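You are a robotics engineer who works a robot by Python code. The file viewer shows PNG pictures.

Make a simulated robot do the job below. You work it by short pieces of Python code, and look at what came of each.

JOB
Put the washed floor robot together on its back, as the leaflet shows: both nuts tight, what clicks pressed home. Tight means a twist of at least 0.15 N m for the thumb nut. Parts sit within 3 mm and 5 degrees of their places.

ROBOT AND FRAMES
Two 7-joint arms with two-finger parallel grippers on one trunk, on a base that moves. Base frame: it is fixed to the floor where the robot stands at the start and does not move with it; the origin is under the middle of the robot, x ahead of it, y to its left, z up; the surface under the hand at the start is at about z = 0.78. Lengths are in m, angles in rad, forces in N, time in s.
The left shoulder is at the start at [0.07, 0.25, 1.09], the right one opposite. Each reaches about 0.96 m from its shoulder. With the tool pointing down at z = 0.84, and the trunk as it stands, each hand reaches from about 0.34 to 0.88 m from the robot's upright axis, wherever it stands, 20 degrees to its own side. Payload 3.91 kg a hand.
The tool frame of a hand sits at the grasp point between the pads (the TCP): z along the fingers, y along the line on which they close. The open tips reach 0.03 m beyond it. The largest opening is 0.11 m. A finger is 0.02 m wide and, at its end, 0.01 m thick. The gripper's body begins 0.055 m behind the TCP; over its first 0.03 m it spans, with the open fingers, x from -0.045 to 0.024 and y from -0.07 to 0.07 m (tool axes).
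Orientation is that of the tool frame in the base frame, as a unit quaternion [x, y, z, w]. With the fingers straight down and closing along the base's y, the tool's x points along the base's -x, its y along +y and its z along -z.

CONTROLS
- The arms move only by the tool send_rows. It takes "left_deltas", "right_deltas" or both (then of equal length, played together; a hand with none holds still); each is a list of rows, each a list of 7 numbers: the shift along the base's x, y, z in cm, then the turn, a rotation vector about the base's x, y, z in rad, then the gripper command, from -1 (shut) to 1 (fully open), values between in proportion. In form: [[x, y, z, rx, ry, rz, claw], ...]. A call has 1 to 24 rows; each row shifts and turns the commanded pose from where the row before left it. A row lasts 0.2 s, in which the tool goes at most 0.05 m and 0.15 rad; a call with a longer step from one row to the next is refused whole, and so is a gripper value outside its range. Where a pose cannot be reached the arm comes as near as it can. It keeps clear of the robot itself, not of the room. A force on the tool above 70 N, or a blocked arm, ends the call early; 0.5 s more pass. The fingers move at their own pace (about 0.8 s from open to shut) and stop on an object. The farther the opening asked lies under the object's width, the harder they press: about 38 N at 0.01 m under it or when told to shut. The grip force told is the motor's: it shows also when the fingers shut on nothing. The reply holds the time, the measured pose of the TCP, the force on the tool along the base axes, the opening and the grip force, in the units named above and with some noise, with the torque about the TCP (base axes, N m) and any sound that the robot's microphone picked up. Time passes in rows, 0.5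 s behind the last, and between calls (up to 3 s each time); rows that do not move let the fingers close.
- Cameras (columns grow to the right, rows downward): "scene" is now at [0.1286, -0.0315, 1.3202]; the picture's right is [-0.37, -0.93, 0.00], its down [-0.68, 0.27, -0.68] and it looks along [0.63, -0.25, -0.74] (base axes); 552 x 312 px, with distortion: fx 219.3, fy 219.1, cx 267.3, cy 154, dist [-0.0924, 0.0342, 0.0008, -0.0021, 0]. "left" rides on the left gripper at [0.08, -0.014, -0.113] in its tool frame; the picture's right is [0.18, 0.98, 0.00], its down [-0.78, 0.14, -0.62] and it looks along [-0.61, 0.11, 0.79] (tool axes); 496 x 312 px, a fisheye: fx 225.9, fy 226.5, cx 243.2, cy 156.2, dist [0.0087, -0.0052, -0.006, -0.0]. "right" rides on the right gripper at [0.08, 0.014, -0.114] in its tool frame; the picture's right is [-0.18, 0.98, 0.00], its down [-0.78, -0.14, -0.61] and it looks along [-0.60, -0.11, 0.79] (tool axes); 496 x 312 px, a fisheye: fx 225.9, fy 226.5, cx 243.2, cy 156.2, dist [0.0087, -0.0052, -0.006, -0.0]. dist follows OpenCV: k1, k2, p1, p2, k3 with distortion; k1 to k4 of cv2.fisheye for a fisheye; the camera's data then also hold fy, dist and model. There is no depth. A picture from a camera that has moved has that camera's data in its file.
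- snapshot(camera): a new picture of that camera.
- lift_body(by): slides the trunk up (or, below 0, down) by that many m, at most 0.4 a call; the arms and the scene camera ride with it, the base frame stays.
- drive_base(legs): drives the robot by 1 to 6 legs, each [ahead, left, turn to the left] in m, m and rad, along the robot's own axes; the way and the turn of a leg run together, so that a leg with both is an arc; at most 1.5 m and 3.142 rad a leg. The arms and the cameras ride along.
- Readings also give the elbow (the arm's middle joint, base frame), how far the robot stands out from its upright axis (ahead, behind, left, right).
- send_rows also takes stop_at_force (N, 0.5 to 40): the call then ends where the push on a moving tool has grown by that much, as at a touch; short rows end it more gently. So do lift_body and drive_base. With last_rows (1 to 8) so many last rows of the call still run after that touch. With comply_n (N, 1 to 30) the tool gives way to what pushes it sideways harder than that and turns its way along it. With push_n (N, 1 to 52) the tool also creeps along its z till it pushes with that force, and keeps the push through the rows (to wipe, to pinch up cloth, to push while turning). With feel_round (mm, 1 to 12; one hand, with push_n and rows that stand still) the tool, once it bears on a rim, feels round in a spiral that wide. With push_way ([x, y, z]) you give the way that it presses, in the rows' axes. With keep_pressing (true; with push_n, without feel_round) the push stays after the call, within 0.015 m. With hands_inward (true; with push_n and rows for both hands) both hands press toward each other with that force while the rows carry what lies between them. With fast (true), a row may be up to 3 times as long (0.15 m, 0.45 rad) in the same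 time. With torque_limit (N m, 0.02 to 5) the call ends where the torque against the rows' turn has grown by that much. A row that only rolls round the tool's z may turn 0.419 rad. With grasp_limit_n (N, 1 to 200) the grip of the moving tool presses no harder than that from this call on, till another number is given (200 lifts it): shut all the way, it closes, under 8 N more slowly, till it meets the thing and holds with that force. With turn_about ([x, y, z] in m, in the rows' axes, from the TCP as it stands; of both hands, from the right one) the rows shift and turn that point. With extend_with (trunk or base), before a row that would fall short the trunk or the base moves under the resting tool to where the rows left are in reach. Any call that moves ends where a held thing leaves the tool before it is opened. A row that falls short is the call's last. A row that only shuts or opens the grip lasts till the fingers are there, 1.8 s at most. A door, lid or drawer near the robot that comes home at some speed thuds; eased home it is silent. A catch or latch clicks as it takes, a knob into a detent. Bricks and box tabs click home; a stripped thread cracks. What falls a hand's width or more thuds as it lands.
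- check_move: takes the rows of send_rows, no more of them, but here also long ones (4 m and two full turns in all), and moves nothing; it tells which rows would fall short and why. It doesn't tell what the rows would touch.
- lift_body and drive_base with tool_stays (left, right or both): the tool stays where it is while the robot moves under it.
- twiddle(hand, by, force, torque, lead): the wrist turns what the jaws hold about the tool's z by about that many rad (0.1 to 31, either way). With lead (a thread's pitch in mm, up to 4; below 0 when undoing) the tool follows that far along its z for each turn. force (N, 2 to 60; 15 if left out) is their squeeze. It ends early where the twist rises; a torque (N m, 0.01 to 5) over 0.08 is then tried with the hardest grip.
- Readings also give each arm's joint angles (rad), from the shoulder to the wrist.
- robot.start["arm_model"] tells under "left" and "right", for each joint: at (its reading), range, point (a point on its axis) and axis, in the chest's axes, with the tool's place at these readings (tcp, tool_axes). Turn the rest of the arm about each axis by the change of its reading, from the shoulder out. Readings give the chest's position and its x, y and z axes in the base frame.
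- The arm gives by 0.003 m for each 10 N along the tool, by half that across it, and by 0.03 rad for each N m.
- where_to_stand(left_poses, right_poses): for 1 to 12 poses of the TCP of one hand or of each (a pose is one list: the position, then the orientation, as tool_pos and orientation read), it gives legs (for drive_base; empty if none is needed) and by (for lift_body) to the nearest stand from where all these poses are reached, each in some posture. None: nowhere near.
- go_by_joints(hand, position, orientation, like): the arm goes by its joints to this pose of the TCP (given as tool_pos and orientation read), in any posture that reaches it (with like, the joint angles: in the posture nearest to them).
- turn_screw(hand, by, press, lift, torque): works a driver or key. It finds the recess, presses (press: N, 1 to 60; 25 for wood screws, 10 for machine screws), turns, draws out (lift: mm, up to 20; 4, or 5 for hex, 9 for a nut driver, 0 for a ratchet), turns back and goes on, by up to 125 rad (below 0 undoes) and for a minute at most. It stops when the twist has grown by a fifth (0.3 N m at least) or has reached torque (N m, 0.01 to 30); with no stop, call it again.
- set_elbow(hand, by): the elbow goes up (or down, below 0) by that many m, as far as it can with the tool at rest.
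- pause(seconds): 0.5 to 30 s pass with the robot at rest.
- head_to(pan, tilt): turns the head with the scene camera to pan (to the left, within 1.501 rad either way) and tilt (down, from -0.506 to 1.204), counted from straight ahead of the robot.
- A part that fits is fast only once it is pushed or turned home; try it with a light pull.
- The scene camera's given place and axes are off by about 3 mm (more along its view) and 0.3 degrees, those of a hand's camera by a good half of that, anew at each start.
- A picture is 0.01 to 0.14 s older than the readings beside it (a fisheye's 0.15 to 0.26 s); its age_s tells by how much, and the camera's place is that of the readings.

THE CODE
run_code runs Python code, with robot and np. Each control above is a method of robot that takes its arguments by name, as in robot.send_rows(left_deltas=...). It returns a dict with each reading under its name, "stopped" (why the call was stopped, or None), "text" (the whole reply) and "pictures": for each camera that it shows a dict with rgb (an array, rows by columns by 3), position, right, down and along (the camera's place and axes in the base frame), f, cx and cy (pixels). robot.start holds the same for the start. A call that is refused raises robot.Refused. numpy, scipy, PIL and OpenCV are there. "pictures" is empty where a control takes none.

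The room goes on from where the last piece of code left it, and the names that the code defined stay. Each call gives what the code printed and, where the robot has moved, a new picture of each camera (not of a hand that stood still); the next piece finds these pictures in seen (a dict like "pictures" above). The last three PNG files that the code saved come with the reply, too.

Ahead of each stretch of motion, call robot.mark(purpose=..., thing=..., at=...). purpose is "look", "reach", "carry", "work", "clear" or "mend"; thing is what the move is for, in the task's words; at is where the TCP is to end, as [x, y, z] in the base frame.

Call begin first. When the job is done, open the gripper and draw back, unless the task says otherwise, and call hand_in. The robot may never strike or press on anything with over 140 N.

Request:
begin()

```text
The code runs in /workdir/runs/start0.
t: 0.0
left_tool_pos: [0.6437, 0.0548, 1.0951]
left_orientation: [0.001, 1.0, 0.001, -0.001]
left_wrist_force: [0.1, -0.4, 0.0]
left_torque: [0.0, 0.0, -0.01]
left_gripper_width: 0.11
left_finger_force: 0.1
left_joint angles: [1.649, 0.269, -1.154, 1.321, 1.534, -2.012, 1.061]
left_elbow: [0.4582, 0.338, 1.1287]
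right_tool_pos: [0.4011, -0.3832, 1.1363]
right_orientation: [0.0, 1.0, 0.0, 0.0]
right_wrist_force: [0.1, 0.0, 0.8]
right_torque: [0.02, -0.04, 0.02]
right_gripper_width: 0.11
right_finger_force: 0.0
right_joint angles: [2.145, 1.295, -1.506, 2.084, -1.101, 2.012, -2.241]
right_elbow: [0.1773, -0.6287, 1.1617]
trunk travel left (down, up): [-0.525, 0.415]
robot x, y, heading: [-0.0045, 0.0037, 0.001]
stands out: [0.699, 0.29, 0.421, 0.705]
chest position: [0.004, -0.0013, 1.0902]
chest axes: [[1.0, 0.0, -0.0037], [0.0, 1.0, 0.0014], [0.0037, -0.0014, 1.0]]
head pan, tilt: [-0.382, 0.822]
at 0 s; pictures: scene, right, left
```

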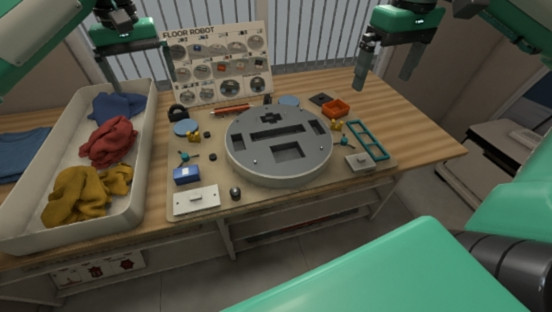

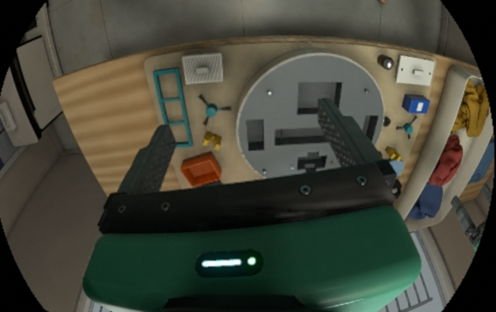

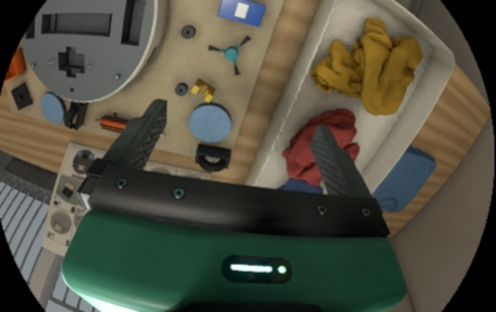

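```python
import numpy as np, cv2, os
from PIL import Image
print(os.getcwd())
S=robot.start
for k,v in S.items():
    if k=='pictures':
        for c,p in v.items():
            print(c,{a:(b if a!='rgb' else b.shape) for a,b in p.items()})
    elif k!='text': print(k,v)
def up(img,box=None,s=3,name='a.png'):
    if box is not None:
        x0,y0,x1,y1=box; img=img[y0:y1,x0:x1]
    o=cv2.resize(img,None,fx=s,fy=s,interpolation=cv2.INTER_CUBIC)
    Image.fromarray(o).save(name)
P=S['pictures']
up(P['scene']['rgb'],(150,10,410,230),5,'a.png')
up(P['scene']['rgb'],(155,15,285,115),10,'b.png')
up(P['right']['rgb'],(130,30,450,230),4,'c.png')
print([m for m in dir(robot) if not m.startswith('_')])
```

```text
/workdir/runs/start0
stopped None
t 0.0
left_tool_pos [0.6437, 0.0548, 1.0951]
left_orientation [0.001, 1.0, 0.001, -0.001]
left_wrist_force [0.1, -0.4, 0.0]
left_torque [0.0, 0.0, -0.01]
left_gripper_width 0.11
left_finger_force 0.1
left_joint angles [1.649, 0.269, -1.154, 1.321, 1.534, -2.012, 1.061]
left_elbow [0.4582, 0.338, 1.1287]
right_tool_pos [0.4011, -0.3832, 1.1363]
right_orientation [0.0, 1.0, 0.0, 0.0]
right_wrist_force [0.1, 0.0, 0.8]
right_torque [0.02, -0.04, 0.02]
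right_gripper_width 0.11
right_finger_force 0.0
right_joint angles [2.145, 1.295, -1.506, 2.084, -1.101, 2.012, -2.241]
right_elbow [0.1773, -0.6287, 1.1617]
trunk travel left (down, up) [-0.525, 0.415]
robot x, y, heading [-0.0045, 0.0037, 0.001]
stands out [0.699, 0.29, 0.421, 0.705]
chest position [0.004, -0.0013, 1.0902]
chest axes [[1.0, 0.0, -0.0037], [0.0, 1.0, 0.0014], [0.0037, -0.0014, 1.0]]
head pan, tilt [-0.382, 0.822]
scene {'position': array([ 0.1286, -0.0315,  1.3202]), 'right': array([-3.732e-01, -9.277e-01,  1.000e-04]), 'down': array([-0.6825,  0.2745, -0.6774]), 'along': array([ 0.6284, -0.2529, -0.7356]), 'f': 219.3, 'cx': 267.3, 'cy': 154.0, 'fy': 219.1, 'dist': array([-0.0924,  0.0342,  0.0008, -0.0021,  0.    ]), 'model': 'radial', 'age_s': 0.035, 'rgb': (312, 552, 3)}
right {'position': array([ 0.3206, -0.368 ,  1.2494]), 'right': array([1.777e-01, 9.841e-01, 7.000e-04]), 'down': array([ 0.7768, -0.1406,  0.6139]), 'along': array([ 0.6042, -0.1086, -0.7894]), 'f': 225.9, 'cx': 243.2, 'cy': 156.2, 'fy': 226.5, 'dist': array([ 0.0087, -0.0052, -0.006 , -0.    ]), 'model': 'fisheye', 'age_s': 0.223, 'rgb': (312, 496, 3)}
left {'position': array([0.5648, 0.0406, 1.2078]), 'right': array([-1.777e-01,  9.840e-01,  9.000e-04]), 'down': array([0.7776, 0.1399, 0.6131]), 'along': array([ 0.6031,  0.1097, -0.7901]), 'f': 225.9, 'cx': 243.2, 'cy': 156.2, 'fy': 226.5, 'dist': array([ 0.0087, -0.0052, -0.006 , -0.    ]), 'model': 'fisheye', 'age_s': 0.224, 'rgb': (312, 496, 3)}
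arm_model {'left': {'at': [1.64986, 0.26826, -1.15401, 1.32104, 1.53414, -2.01219, 1.06099], 'range': [[-1.15192, 2.96706], [-0.40143, 2.56563], [-2.56563, 2.56563], [0.03491, 2.51327], [-2.86234, 2.86234], [-2.00713, 2.00713], [-3.00197, 3.00197]], 'point': [[0.066, 0.1759, 0.0003], [0.066, 0.2515, 0.0002], [0.1813, 0.2833, 0.0097], [0.4545, 0.34, 0.0404], [0.5241, 0.2561, 0.0909], [0.6346, 0.0578, 0.1994], [0.635, 0.0578, 0.1444]], 'axis': [[0.0, -1.0, 0.0014], [-0.0826, 0.0014, 0.9966], [-0.9609, -0.2652, -0.0793], [0.1825, -0.3916, -0.9018], [-0.4392, 0.7882, -0.4311], [-0.8724, -0.4888, -0.0048], [-0.0063, 0.0014, 1.0]], 'slides': [False, False, False, False, False, False, False], 'tcp': [0.6358, 0.0576, 0.0094], 'tool_axes': [[-1.0, -0.0009, -0.0063], [-0.0008, 1.0, -0.0014], [0.0063, -0.0014, -1.0]]}, 'right': {'at': [2.14501, 1.29451, -1.50692, 2.08375, -1.10095, 2.01236, -2.24048], 'range': [[-1.15192, 2.96706], [-0.40143, 2.56563], [-2.56563, 2.56563], [0.03491, 2.51327], [-2.86234, 2.86234], [-2.00713, 2.00713], [-3.00197, 3.00197]], 'point': [[0.066, -0.1729, 0.0008], [0.066, -0.2485, 0.0009], [0.0934, -0.3639, 0.019], [0.1728, -0.6278, 0.0726], [0.2504, -0.5578, 0.1317], [0.3908, -0.3792, 0.2398], [0.3912, -0.3793, 0.1848]], 'axis': [[0.0, -1.0, 0.0014], [0.5463, -0.0011, -0.8376], [0.2284, -0.9619, 0.1503], [-0.5967, -0.0163, 0.8023], [0.5582, 0.7099, 0.4296], [-0.7842, 0.6204, -0.0064], [0.0065, -0.002, -1.0]], 'slides': [False, False, False, False, False, False, False], 'tcp': [0.392, -0.3796, 0.0498], 'tool_axes': [[-1.0, -0.0003, -0.0065], [-0.0003, 1.0, -0.002], [0.0065, -0.002, -1.0]]}}
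['Refused', 'start']
at 0 s; pictures: a.png, b.png, c.png
```

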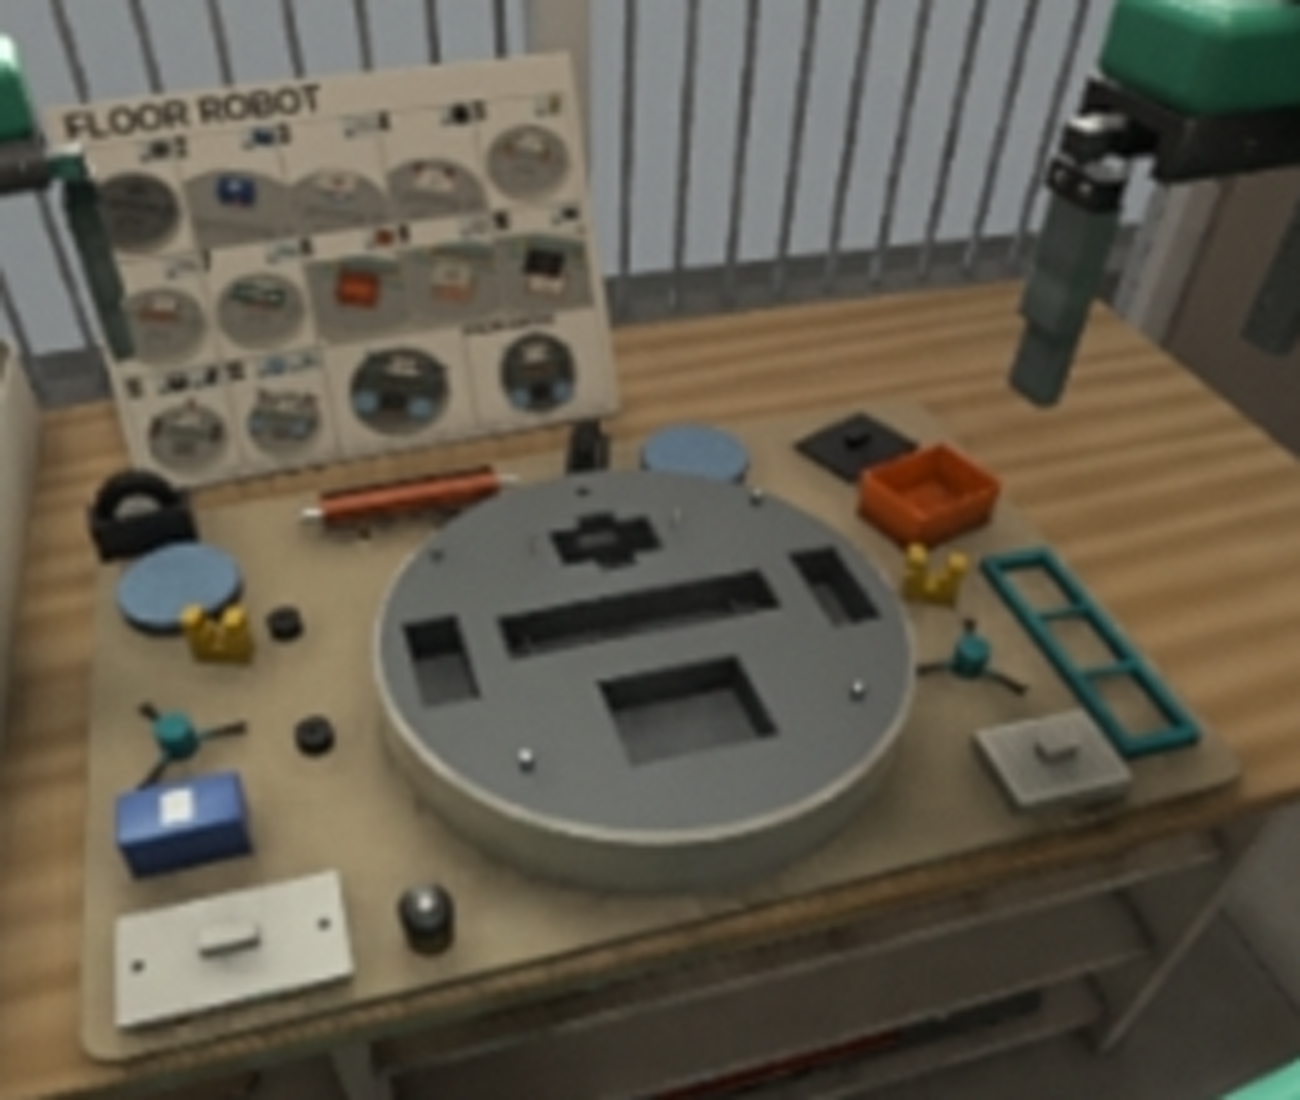

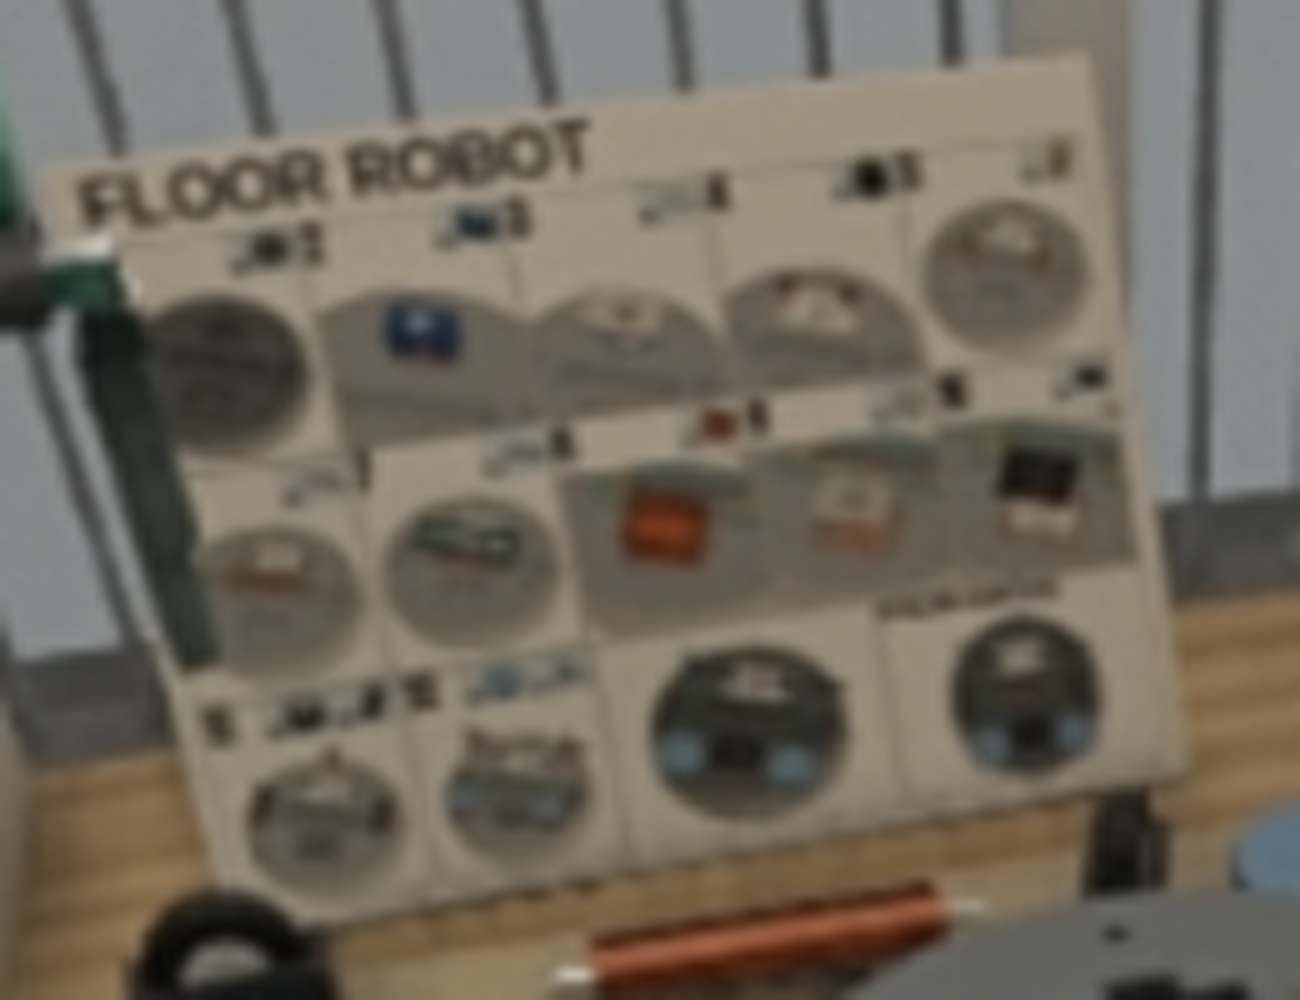

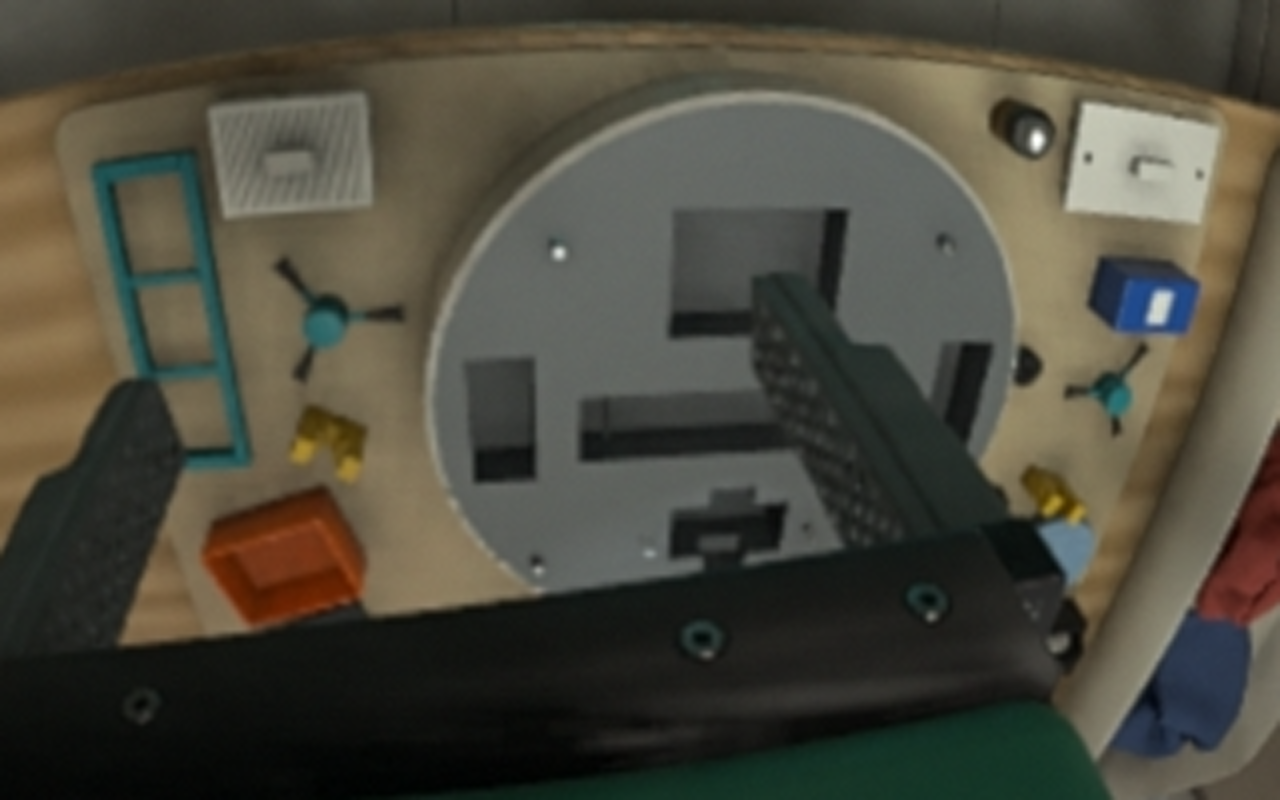

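```python
lib = r'''
import numpy as np, cv2, pickle, time
from PIL import Image, ImageDraw
from scipy.spatial.transform import Rotation as R
def camR(p):
    M=np.stack([p['right'],p['down'],p['along']],1).astype(float)
    u,s,vt=np.linalg.svd(M); return u@vt
def proj(p,X):
    X=np.asarray(X,float); sh=X.shape[:-1]; X=X.reshape(-1,3)
    c=(X-np.asarray(p['position']))@camR(p)
    d=p['dist']
    if p['model']=='fisheye':
        r=np.hypot(c[:,0],c[:,1])+1e-12; th=np.arctan2(r,c[:,2])
        td=th*(1+d[0]*th**2+d[1]*th**4+d[2]*th**6+d[3]*th**8)
        x=c[:,0]/r*td; y=c[:,1]/r*td
    else:
        a=c[:,0]/c[:,2]; b=c[:,1]/c[:,2]; r2=a*a+b*b
        k=1+d[0]*r2+d[1]*r2**2+d[4]*r2**3
        x=a*k+2*d[2]*a*b+d[3]*(r2+2*a*a); y=b*k+d[2]*(r2+2*b*b)+2*d[3]*a*b
    return np.stack([p['f']*x+p['cx'],p['fy']*y+p['cy']],1).reshape(*sh,2)
def ray(p,uv):
    uv=np.asarray(uv,float); sh=uv.shape[:-1]; uv=uv.reshape(-1,2)
    x=(uv[:,0]-p['cx'])/p['f']; y=(uv[:,1]-p['cy'])/p['fy']; d=p['dist']
    if p['model']=='fisheye':
        td=np.hypot(x,y)+1e-12; th=td.copy()
        for i in range(20): th=td/(1+d[0]*th**2+d[1]*th**4+d[2]*th**6+d[3]*th**8)
        c=np.stack([x/td*np.sin(th),y/td*np.sin(th),np.cos(th)],1)
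    else:
        a=x.copy(); b=y.copy()
        for i in range(30):
            r2=a*a+b*b; k=1+d[0]*r2+d[1]*r2**2+d[4]*r2**3
            a=(x-2*d[2]*a*b-d[3]*(r2+2*a*a))/k; b=(y-d[2]*(r2+2*b*b)-2*d[3]*a*b)/k
        c=np.stack([a,b,np.ones_like(a)],1); c/=np.linalg.norm(c,axis=1)[:,None]
    return (c@camR(p).T).reshape(*sh,3)
def onz(p,uv,z):
    r=ray(p,uv); o=np.asarray(p['position']); t=(z-o[2])/r[...,2]
    return o+r*t[...,None]
def tri(obs):
    A=np.zeros((3,3)); b=np.zeros(3)
    for p,uv in obs:
        r=ray(p,uv); M=np.eye(3)-np.outer(r,r); A+=M; b+=M@np.asarray(p['position'])
    X=np.linalg.solve(A,b)
    return X,[np.round(proj(p,X)-np.asarray(uv),2).tolist() for p,uv in obs]
def save(img,name): Image.fromarray(np.clip(img,0,255).astype(np.uint8)).save(name)
def gam(img,g): return 255*(np.clip(img,0,255)/255.)**g
def crop(p,box=None,s=4,name=None,g=1.0,grid=20,pts=None,lines=None):
    img=np.asarray(p['rgb'] if isinstance(p,dict) else p,np.float32)
    if box is None: box=(0,0,img.shape[1],img.shape[0])
    x0,y0,x1,y1=[int(v) for v in box]; x0=max(x0,0);y0=max(y0,0)
    o=cv2.resize(img[y0:y1,x0:x1],None,fx=s,fy=s,interpolation=cv2.INTER_CUBIC)
    o=np.clip(gam(o,g),0,255).astype(np.uint8).copy()
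    f=lambda u,v:(int(round((u-x0+.5)*s-.5)),int(round((v-y0+.5)*s-.5)))
    if grid:
        for u in range(-(-x0//grid)*grid,x1,grid):
            a=f(u,y0)[0]; cv2.line(o,(a,0),(a,8),(255,255,0),1); cv2.putText(o,str(u),(a+2,20),0,.4,(255,255,0),1)
        for v in range(-(-y0//grid)*grid,y1,grid):
            a=f(x0,v)[1]; cv2.line(o,(0,a),(8,a),(255,255,0),1); cv2.putText(o,str(v),(10,a+4),0,.4,(255,255,0),1)
    if pts is not None:
        for u,v in pts: cv2.drawMarker(o,f(u,v),(255,0,255),cv2.MARKER_CROSS,10,1)
    if lines is not None:
        for L in lines:
            cv2.polylines(o,[np.array([f(u,v) for u,v in L],np.int32)],False,(255,0,255),1,cv2.LINE_AA)
    if name: save(o,name)
    return o
def plane(p,o,ex,ey,w,h,res):
    U,V=np.meshgrid(np.arange(int(w/res))*res,np.arange(int(h/res))*res)
    X=np.asarray(o)+U[...,None]*np.asarray(ex)+V[...,None]*np.asarray(ey)
    uv=proj(p,X).astype(np.float32)
    return cv2.remap(np.asarray(p['rgb'],np.float32),uv[...,0],uv[...,1],cv2.INTER_CUBIC)
def ortho(p,z,xr,yr,res=0.0005,name=None,g=1.0,step=0.02,pts=None,lines=None):
    # up = +x, left = +y
    o=plane(p,[xr[1],yr[1],z],[0,-1,0],[-1,0,0],yr[1]-yr[0],xr[1]-xr[0],res)
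    o=np.clip(gam(o,g),0,255).astype(np.uint8).copy()
    f=lambda x,y:(int(round((yr[1]-y)/res)),int(round((xr[1]-x)/res)))
    if step:
        xs=np.arange(np.ceil(xr[0]/step),xr[1]/step)*step; ys=np.arange(np.ceil(yr[0]/step),yr[1]/step)*step
        for x in xs:
            cv2.putText(o,'%d'%round(x*1000),(2,f(x,0)[1]+4),0,.4,(255,255,0),1)
            for y in ys: cv2.drawMarker(o,f(x,y),(255,255,0),cv2.MARKER_CROSS,4,1)
        for y in ys: cv2.putText(o,'%d'%round(y*1000),(f(0,y)[0]-14,12),0,.4,(255,255,0),1)
    if pts is not None:
        for q in pts: cv2.drawMarker(o,f(q[0],q[1]),(255,0,255),cv2.MARKER_CROSS,12,1)
    if lines is not None:
        for L in lines: cv2.polylines(o,[np.array([f(q[0],q[1]) for q in L],np.int32)],False,(255,0,255),1,cv2.LINE_AA)
    if name: save(o,name)
    return o
'''
open('lib.py','w').write(lib); exec(lib)
def snap(cam,n=6):
    ps=[robot.snapshot(camera=cam)['pictures'][cam] for i in range(n)]
    p=dict(ps[-1]); p['rgb']=np.mean([q['rgb'].astype(np.float32) for q in ps],0)
    for k in ['position','right','down','along']: p[k]=np.mean([q[k] for q in ps],0)
    return p
import time
t0=time.time()
r=robot.snapshot(camera='scene'); print(r.keys(), r['text'], time.time()-t0)
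V={}
V['s0']=snap('scene',10);V['r0']=snap('right',8);V['l0']=snap('left',8)
print(time.time()-t0)
crop(V['s0'],(150,10,410,230),5,'a.png',g=0.8)
crop(V['l0'],(0,0,290,260),5,'b.png',g=0.8)
crop(V['r0'],(130,30,450,230),4,'c.png',g=0.8)
```

```text
dict_keys(['stopped', 'text', 'taken', 'pictures']) taken 0.7895536422729492
12.015879154205322
at 0 s; pictures: a.png, b.png, c.png
```

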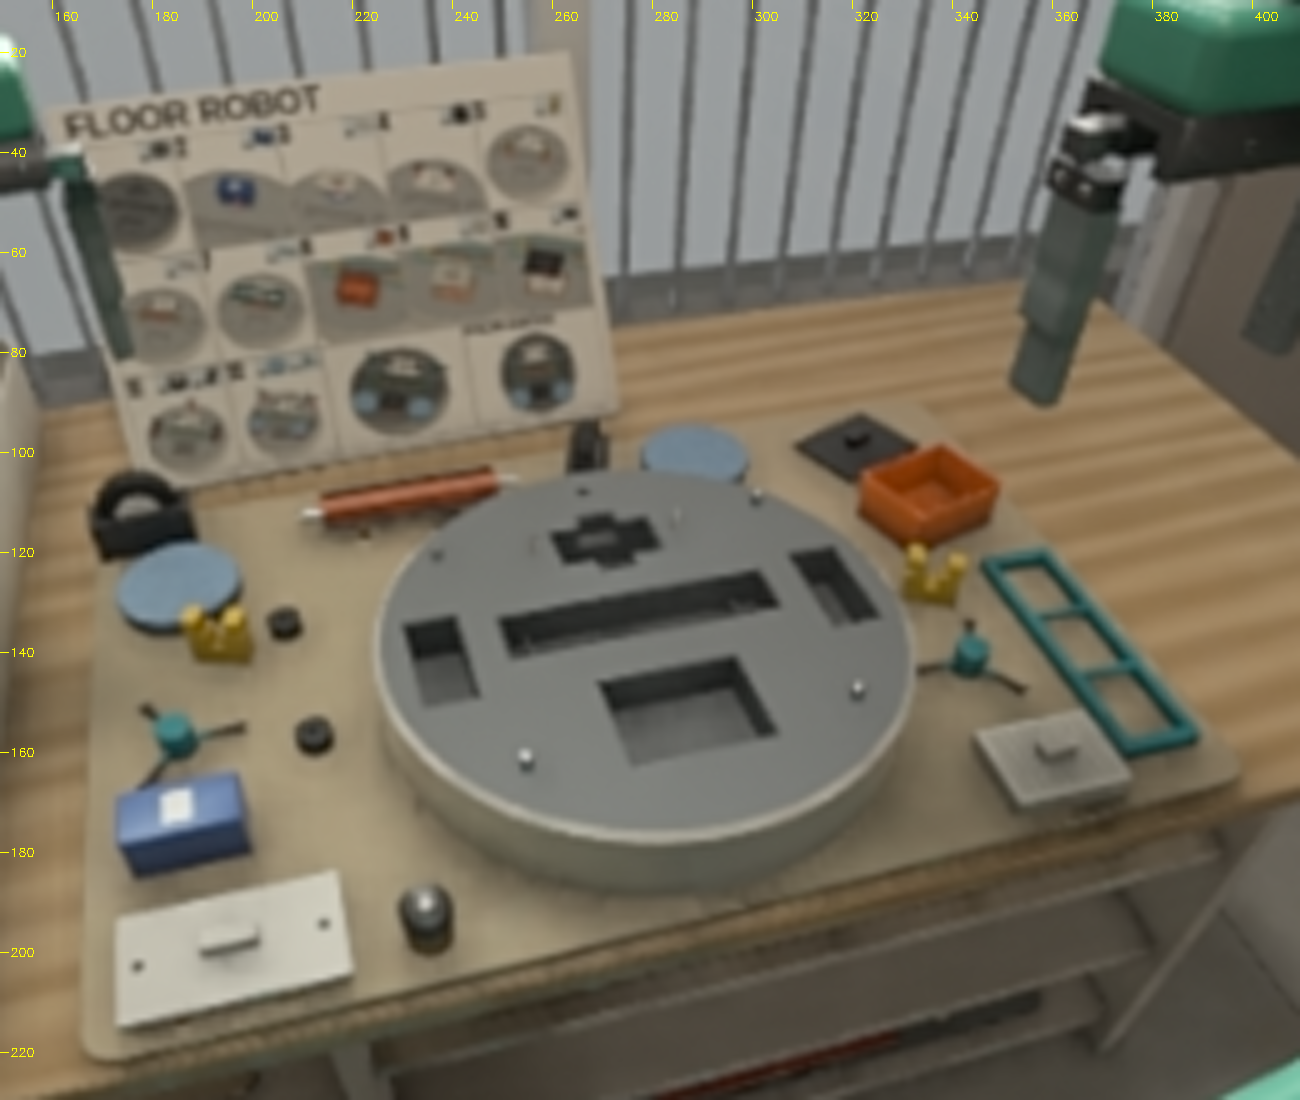

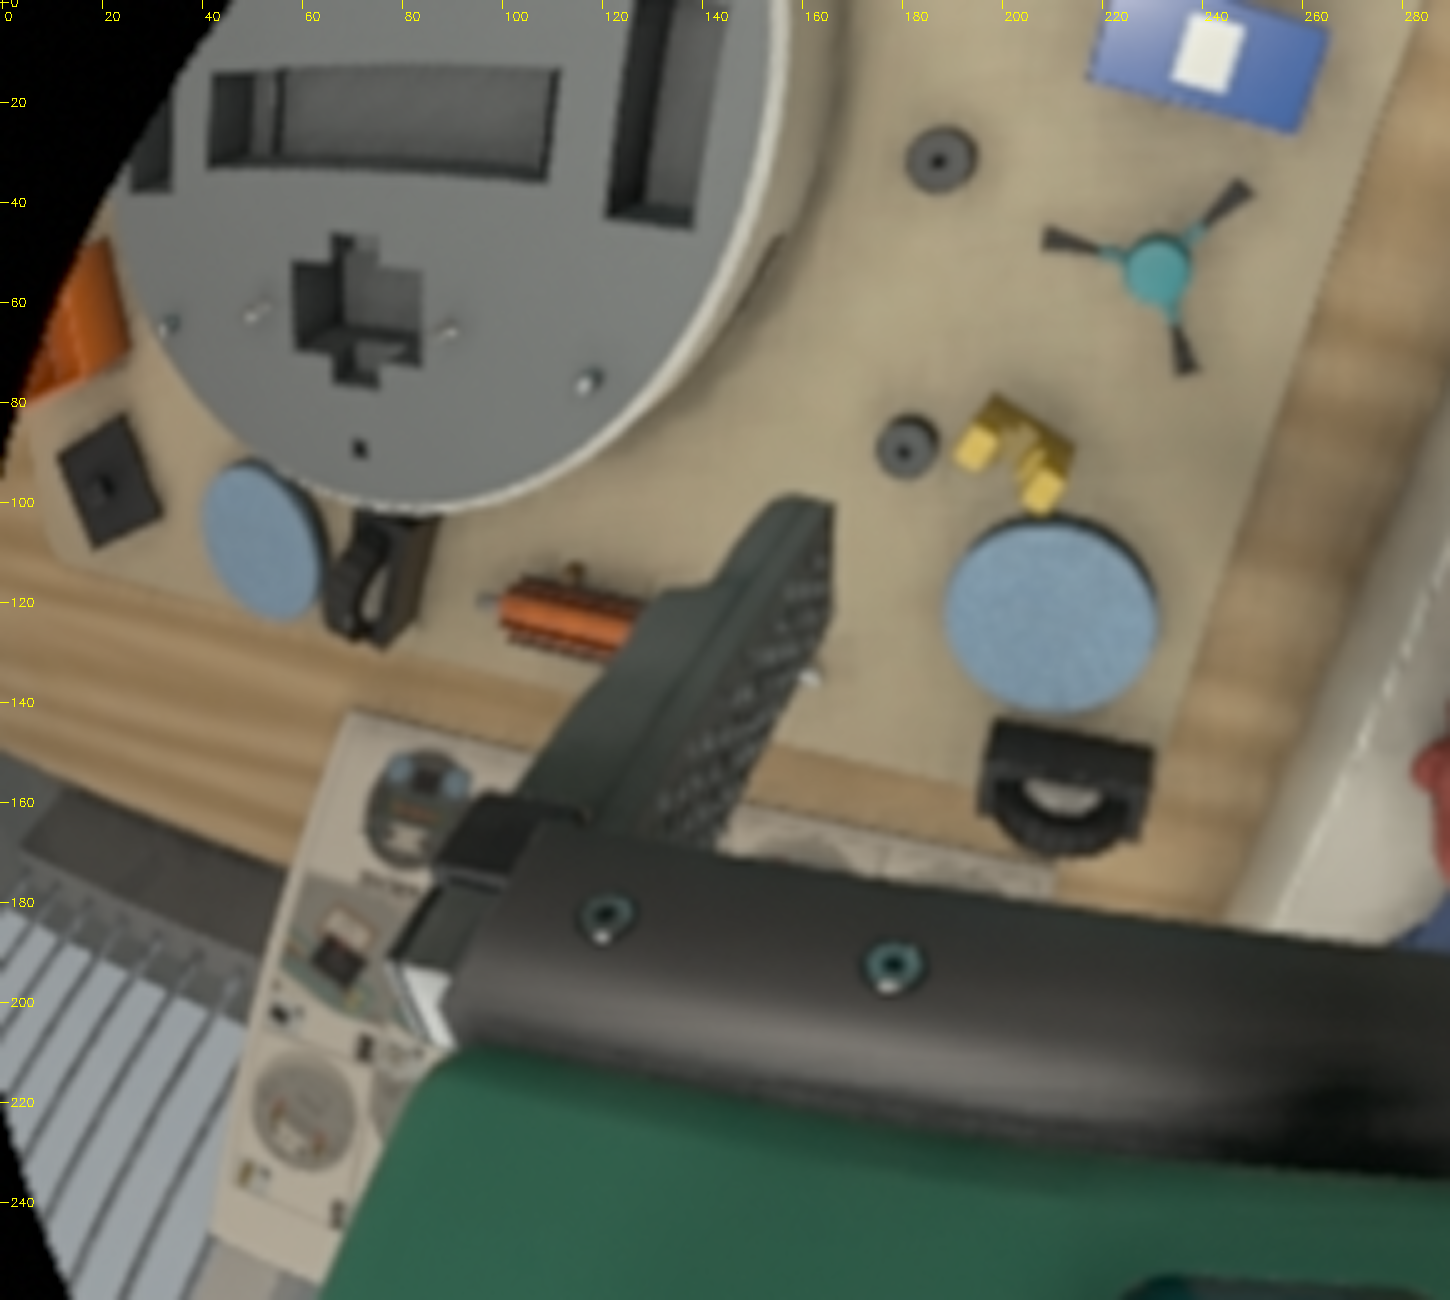

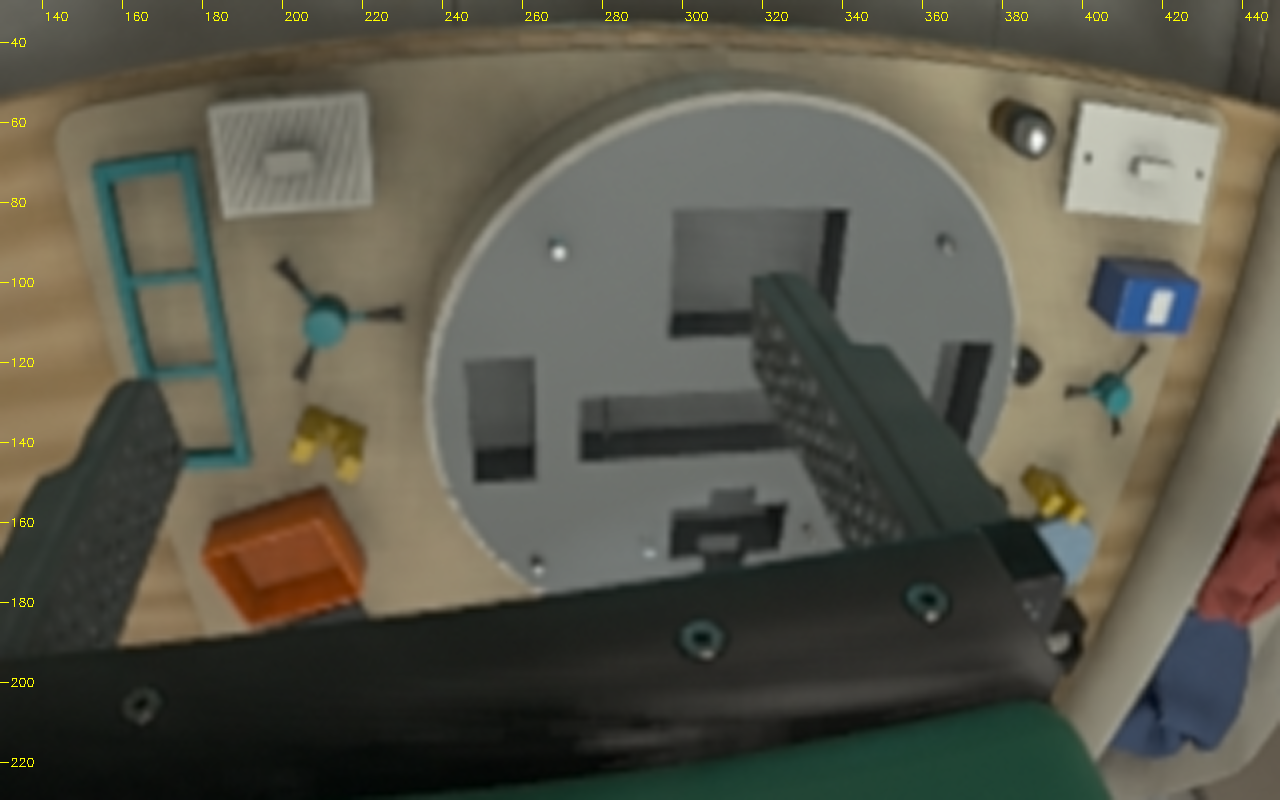

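```python
s0,r0,l0=V['s0'],V['r0'],V['l0']
def cs(x,y,x0,y0,s): return ((x+.5)/s-.5+x0,(y+.5)/s-.5+y0)
fs=lambda x,y:(s0,cs(x,y,150,10,5)); fl=lambda x,y:(l0,cs(x,y,0,0,5)); fr=lambda x,y:(r0,cs(x,y,130,30,4))
T={
'binNL':[fs(632,766),fr(850,209)],
'binNR':[fs(778,735),fr(673,209)],
'binFR':[fs(737,655),fr(668,337)],
'rollFR':[fs(757,570),fr(579,461),fl(207,168)],
'rollNR':[fs(781,606),fr(581,399),fl(212,73)],
'rollNL':[fs(510,659),fl(561,68)],
'rollFL':[fs(497,618),fl(548,182)],
'whRFR':[fs(833,547),fr(474,482)],
'whRFL':[fs(789,553),fr(536,479),fl(173,192)],
'whLFL':[fs(403,623),fl(694,229)],
'whLFR':[fs(458,615),fl(605,217)],
'caster hole':[fs(583,491),fl(360,448)],
'brushL':[fs(176,734),fl(1157,272),fr(1115,398)],
'nut1':[fs(315,730),fl(939,160)],
'nut2':[fs(285,618),fl(904,451)],
'leafBR':[fs(619,414),fl(350,710)],
'leafTR':[fs(571,51),fl(212,1235)],
'leafBL':[fs(150,492),fl(1058,868)],
'coverhole1':[fs(323,923),fr(1088,158)],
'coverhole2':[fs(138,966),fr(1200,174)],
'batlabel':[fs(177,805),fr(1160,306),fl(1208,53)],
'padL':[fs(180,582),fl(1052,618)],
'padR':[fs(695,450),fl(262,543)],
}
for k,o in T.items():
    X,e=tri(o); print(k,np.round(X,4),e)
ortho(s0,0.785,(0.3,0.85),(-0.6,0.2),0.0006,'a.png',0.8,0.05)
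ortho(r0,0.785,(0.3,0.85),(-0.6,0.2),0.0006,'b.png',0.8,0.05)
ortho(l0,0.785,(0.3,0.85),(-0.6,0.2),0.0006,'c.png',0.8,0.05)
```

```text
binNL [ 0.4824 -0.2021  0.855 ] [[0.74, 0.87], [0.82, 1.43]]
binNR [ 0.4743 -0.2903  0.8526] [[0.81, 0.82], [0.95, 1.49]]
binFR [ 0.5409 -0.2976  0.854 ] [[0.65, 0.79], [0.78, 1.37]]
rollFR [ 0.608  -0.3488  0.8546] [[1.07, 0.62], [1.16, 1.18], [0.34, 0.19]]
rollNR [ 0.5685 -0.3442  0.8559] [[0.89, 0.81], [1.11, 1.23], [-0.03, 0.31]]
rollNL [ 0.5862 -0.165   0.8613] [[0.07, -0.07], [0.17, -0.06]]
rollFL [ 0.6252 -0.1698  0.8603] [[0.06, -0.07], [0.16, -0.06]]
whRFR [ 0.6124 -0.4081  0.8535] [[0.51, 0.65], [0.62, 1.14]]
whRFL [ 0.6149 -0.3744  0.8555] [[0.43, 0.81], [0.61, 1.15], [-0.2, 0.14]]
whLFL [ 0.6406 -0.1134  0.8622] [[0.02, -0.02], [0.06, -0.02]]
whLFR [ 0.6377 -0.148   0.8595] [[0.01, -0.01], [0.02, -0.01]]
caster hole [ 0.7265 -0.2676  0.8628] [[-0.08, 0.15], [-0.25, 0.16]]
brushL [0.6519 0.0367 0.8064] [[1.05, 0.64], [1.0, -0.05], [0.47, 1.08]]
nut1 [ 0.6206 -0.0447  0.8122] [[0.14, -0.09], [0.3, -0.05]]
nut2 [ 0.731 -0.048  0.814] [[0.2, -0.16], [0.46, -0.11]]
leafBR [ 0.9141 -0.3773  0.7945] [[0.06, -0.14], [0.17, -0.15]]
leafTR [ 1.0686 -0.3949  1.0486] [[0.02, 0.37], [-0.15, 0.46]]
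leafBL [0.9421 0.0277 0.8003] [[-0.4, 0.23], [-0.75, 0.12]]
coverhole1 [ 0.4804 -0.0187  0.8029] [[0.93, 1.2], [0.85, 1.57]]
coverhole2 [0.4899 0.0809 0.8036] [[0.87, 1.19], [0.72, 1.4]]
batlabel [0.5709 0.0404 0.8286] [[1.31, 1.16], [0.71, 1.78], [0.97, -0.2]]
padL [0.7918 0.0155 0.8192] [[0.09, -0.05], [0.18, -0.02]]
padR [ 0.8032 -0.3951  0.8162] [[-0.34, 0.72], [-0.96, 0.76]]
at 0 s; pictures: a.png, b.png, c.png
```

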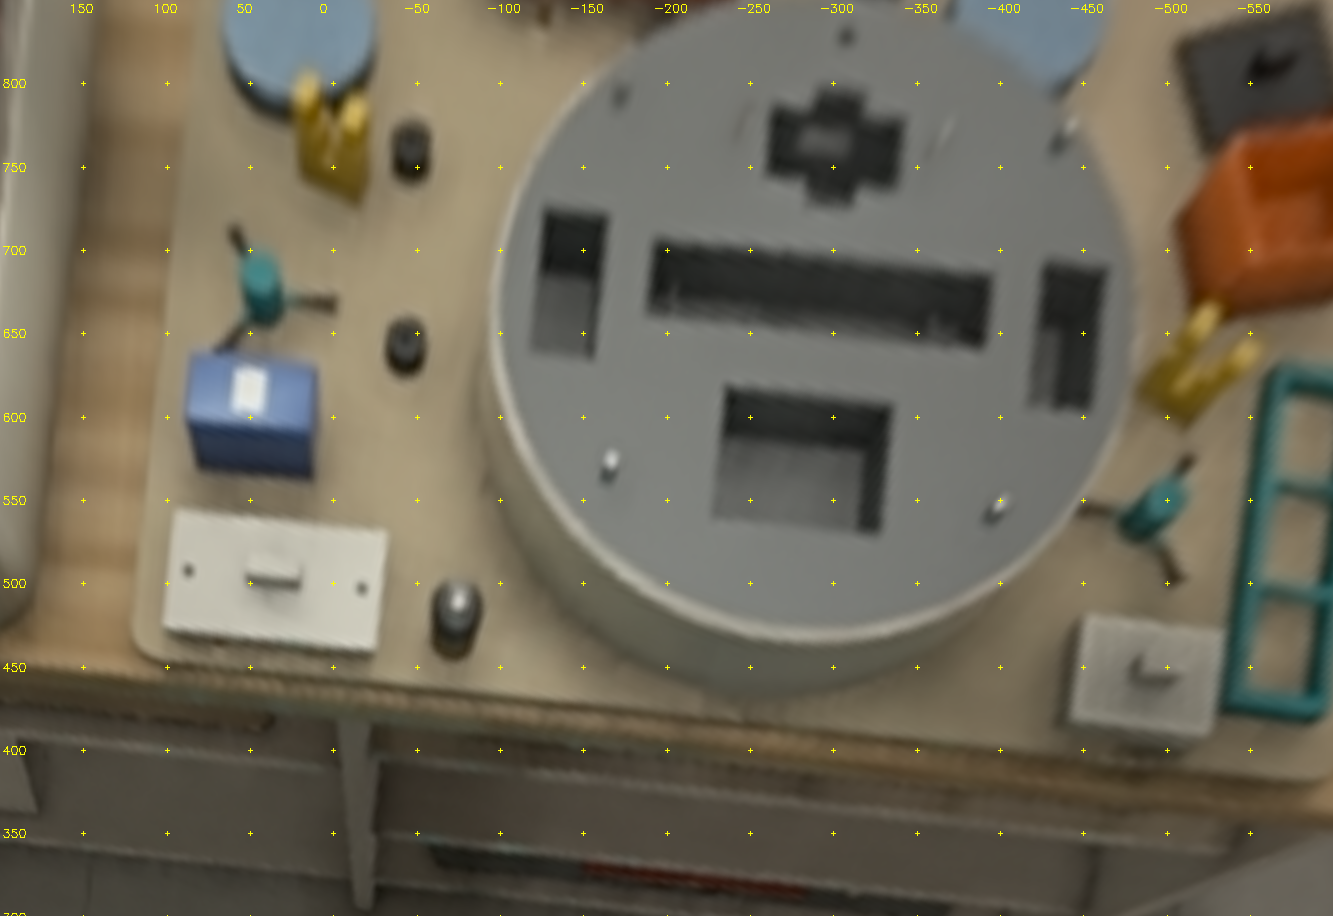

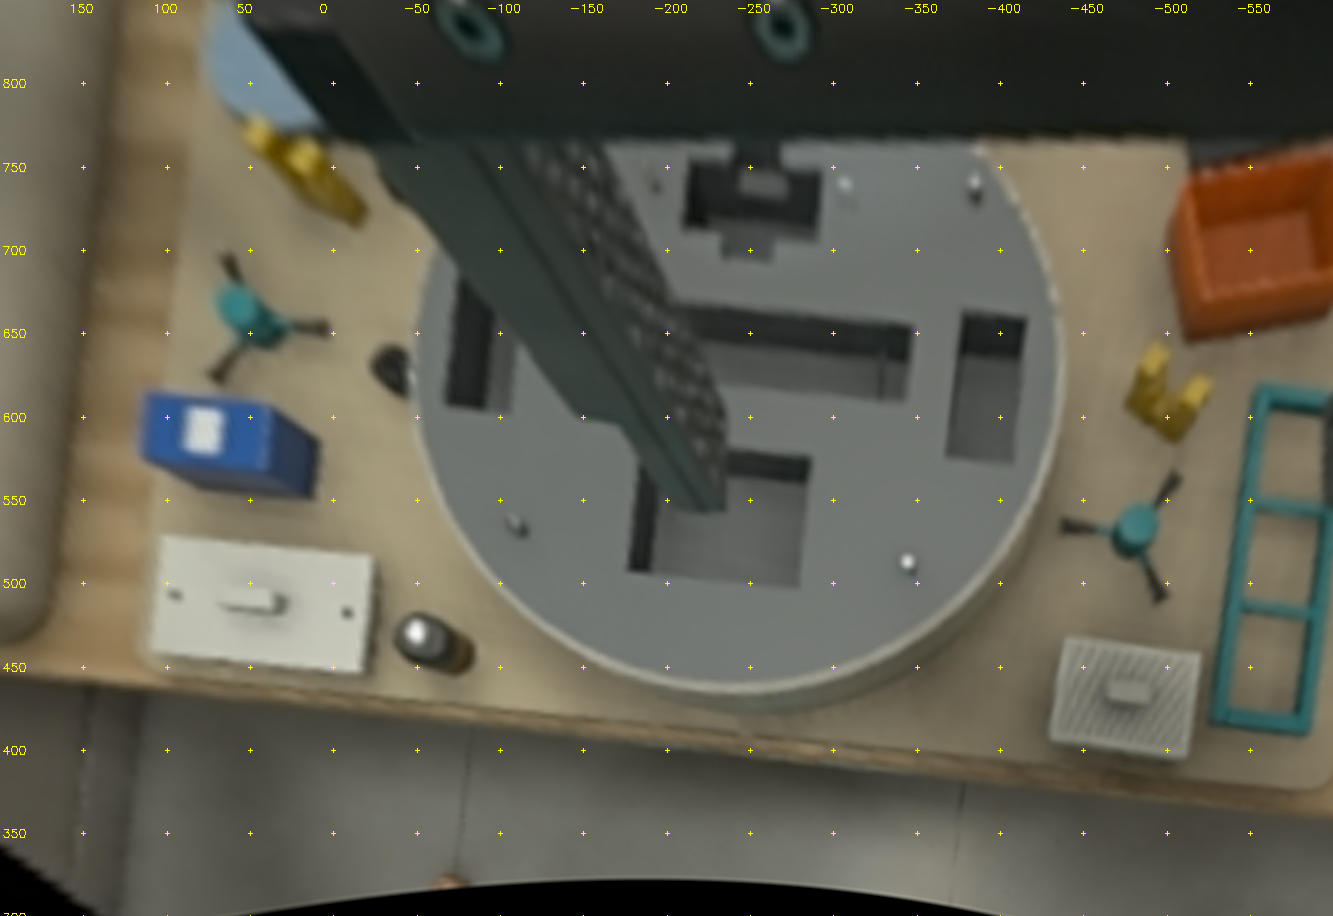

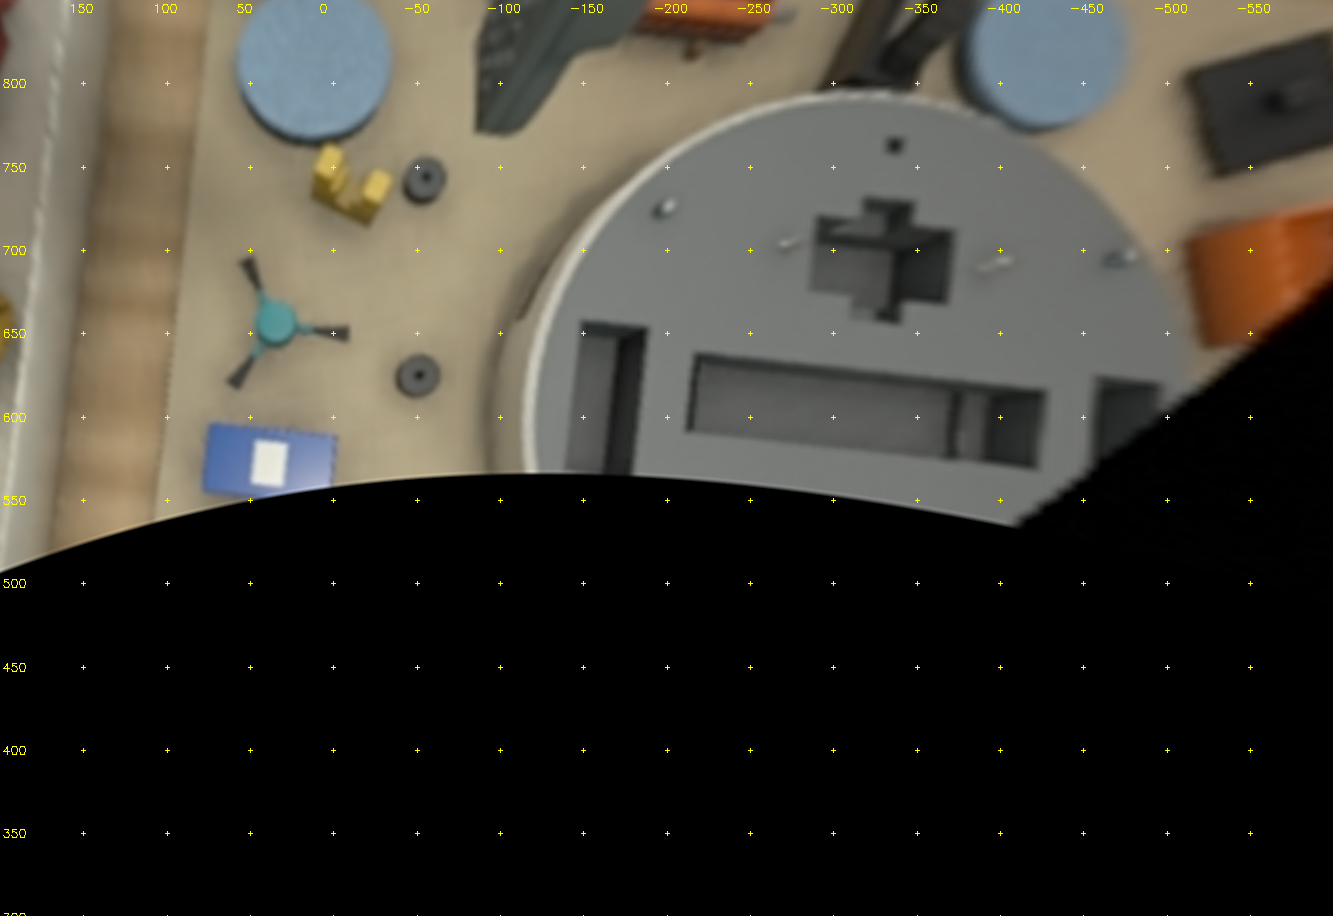

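```python
crop(s0,None,2.6,'a.png',g=0.7,grid=0)
crop(r0,None,2.8,'b.png',g=0.7,grid=0)
q=[0,1,0,0]
L=[[0.87,0.02,0.83],[0.86,-0.17,0.82],[0.48,0.03,0.82],[0.47,-0.07,0.82],[0.73,-0.27,0.9],[0.6,-0.26,0.88]]
Rr=[[0.83,-0.3,0.83],[0.8,-0.4,0.82],[0.78,-0.55,0.82],[0.43,-0.48,0.82],[0.5,-0.57,0.82],[0.51,-0.25,0.88]]
try:
    print(robot.where_to_stand(left_poses=[p+q for p in L],right_poses=[p+q for p in Rr]))
except Exception as e: print(e)
print(onz(s0,[[467,153],[400,172],[0,272]],0.79))
print(onz(s0,[[370,217],[235,258],[60,308]],0.0))
```

```text
{'stopped': None, 'text': 'legs: [[0.225, -0.225, 0.0]]\nby: 0.2', 'legs': [[0.225, -0.225, 0.0]], 'by': 0.2, 'pictures': {}}
[[ 0.32396224 -0.8691494   0.79      ]
 [ 0.35358235 -0.574181    0.79      ]
 [ 0.47020853  0.48185412  0.79      ]]
[[ 0.47677736 -0.90520533  0.        ]
 [ 0.56782131 -0.00798966  0.        ]
 [ 0.65457026  0.9024924   0.        ]]
at 0 s; pictures: scene, a.png, b.png
```

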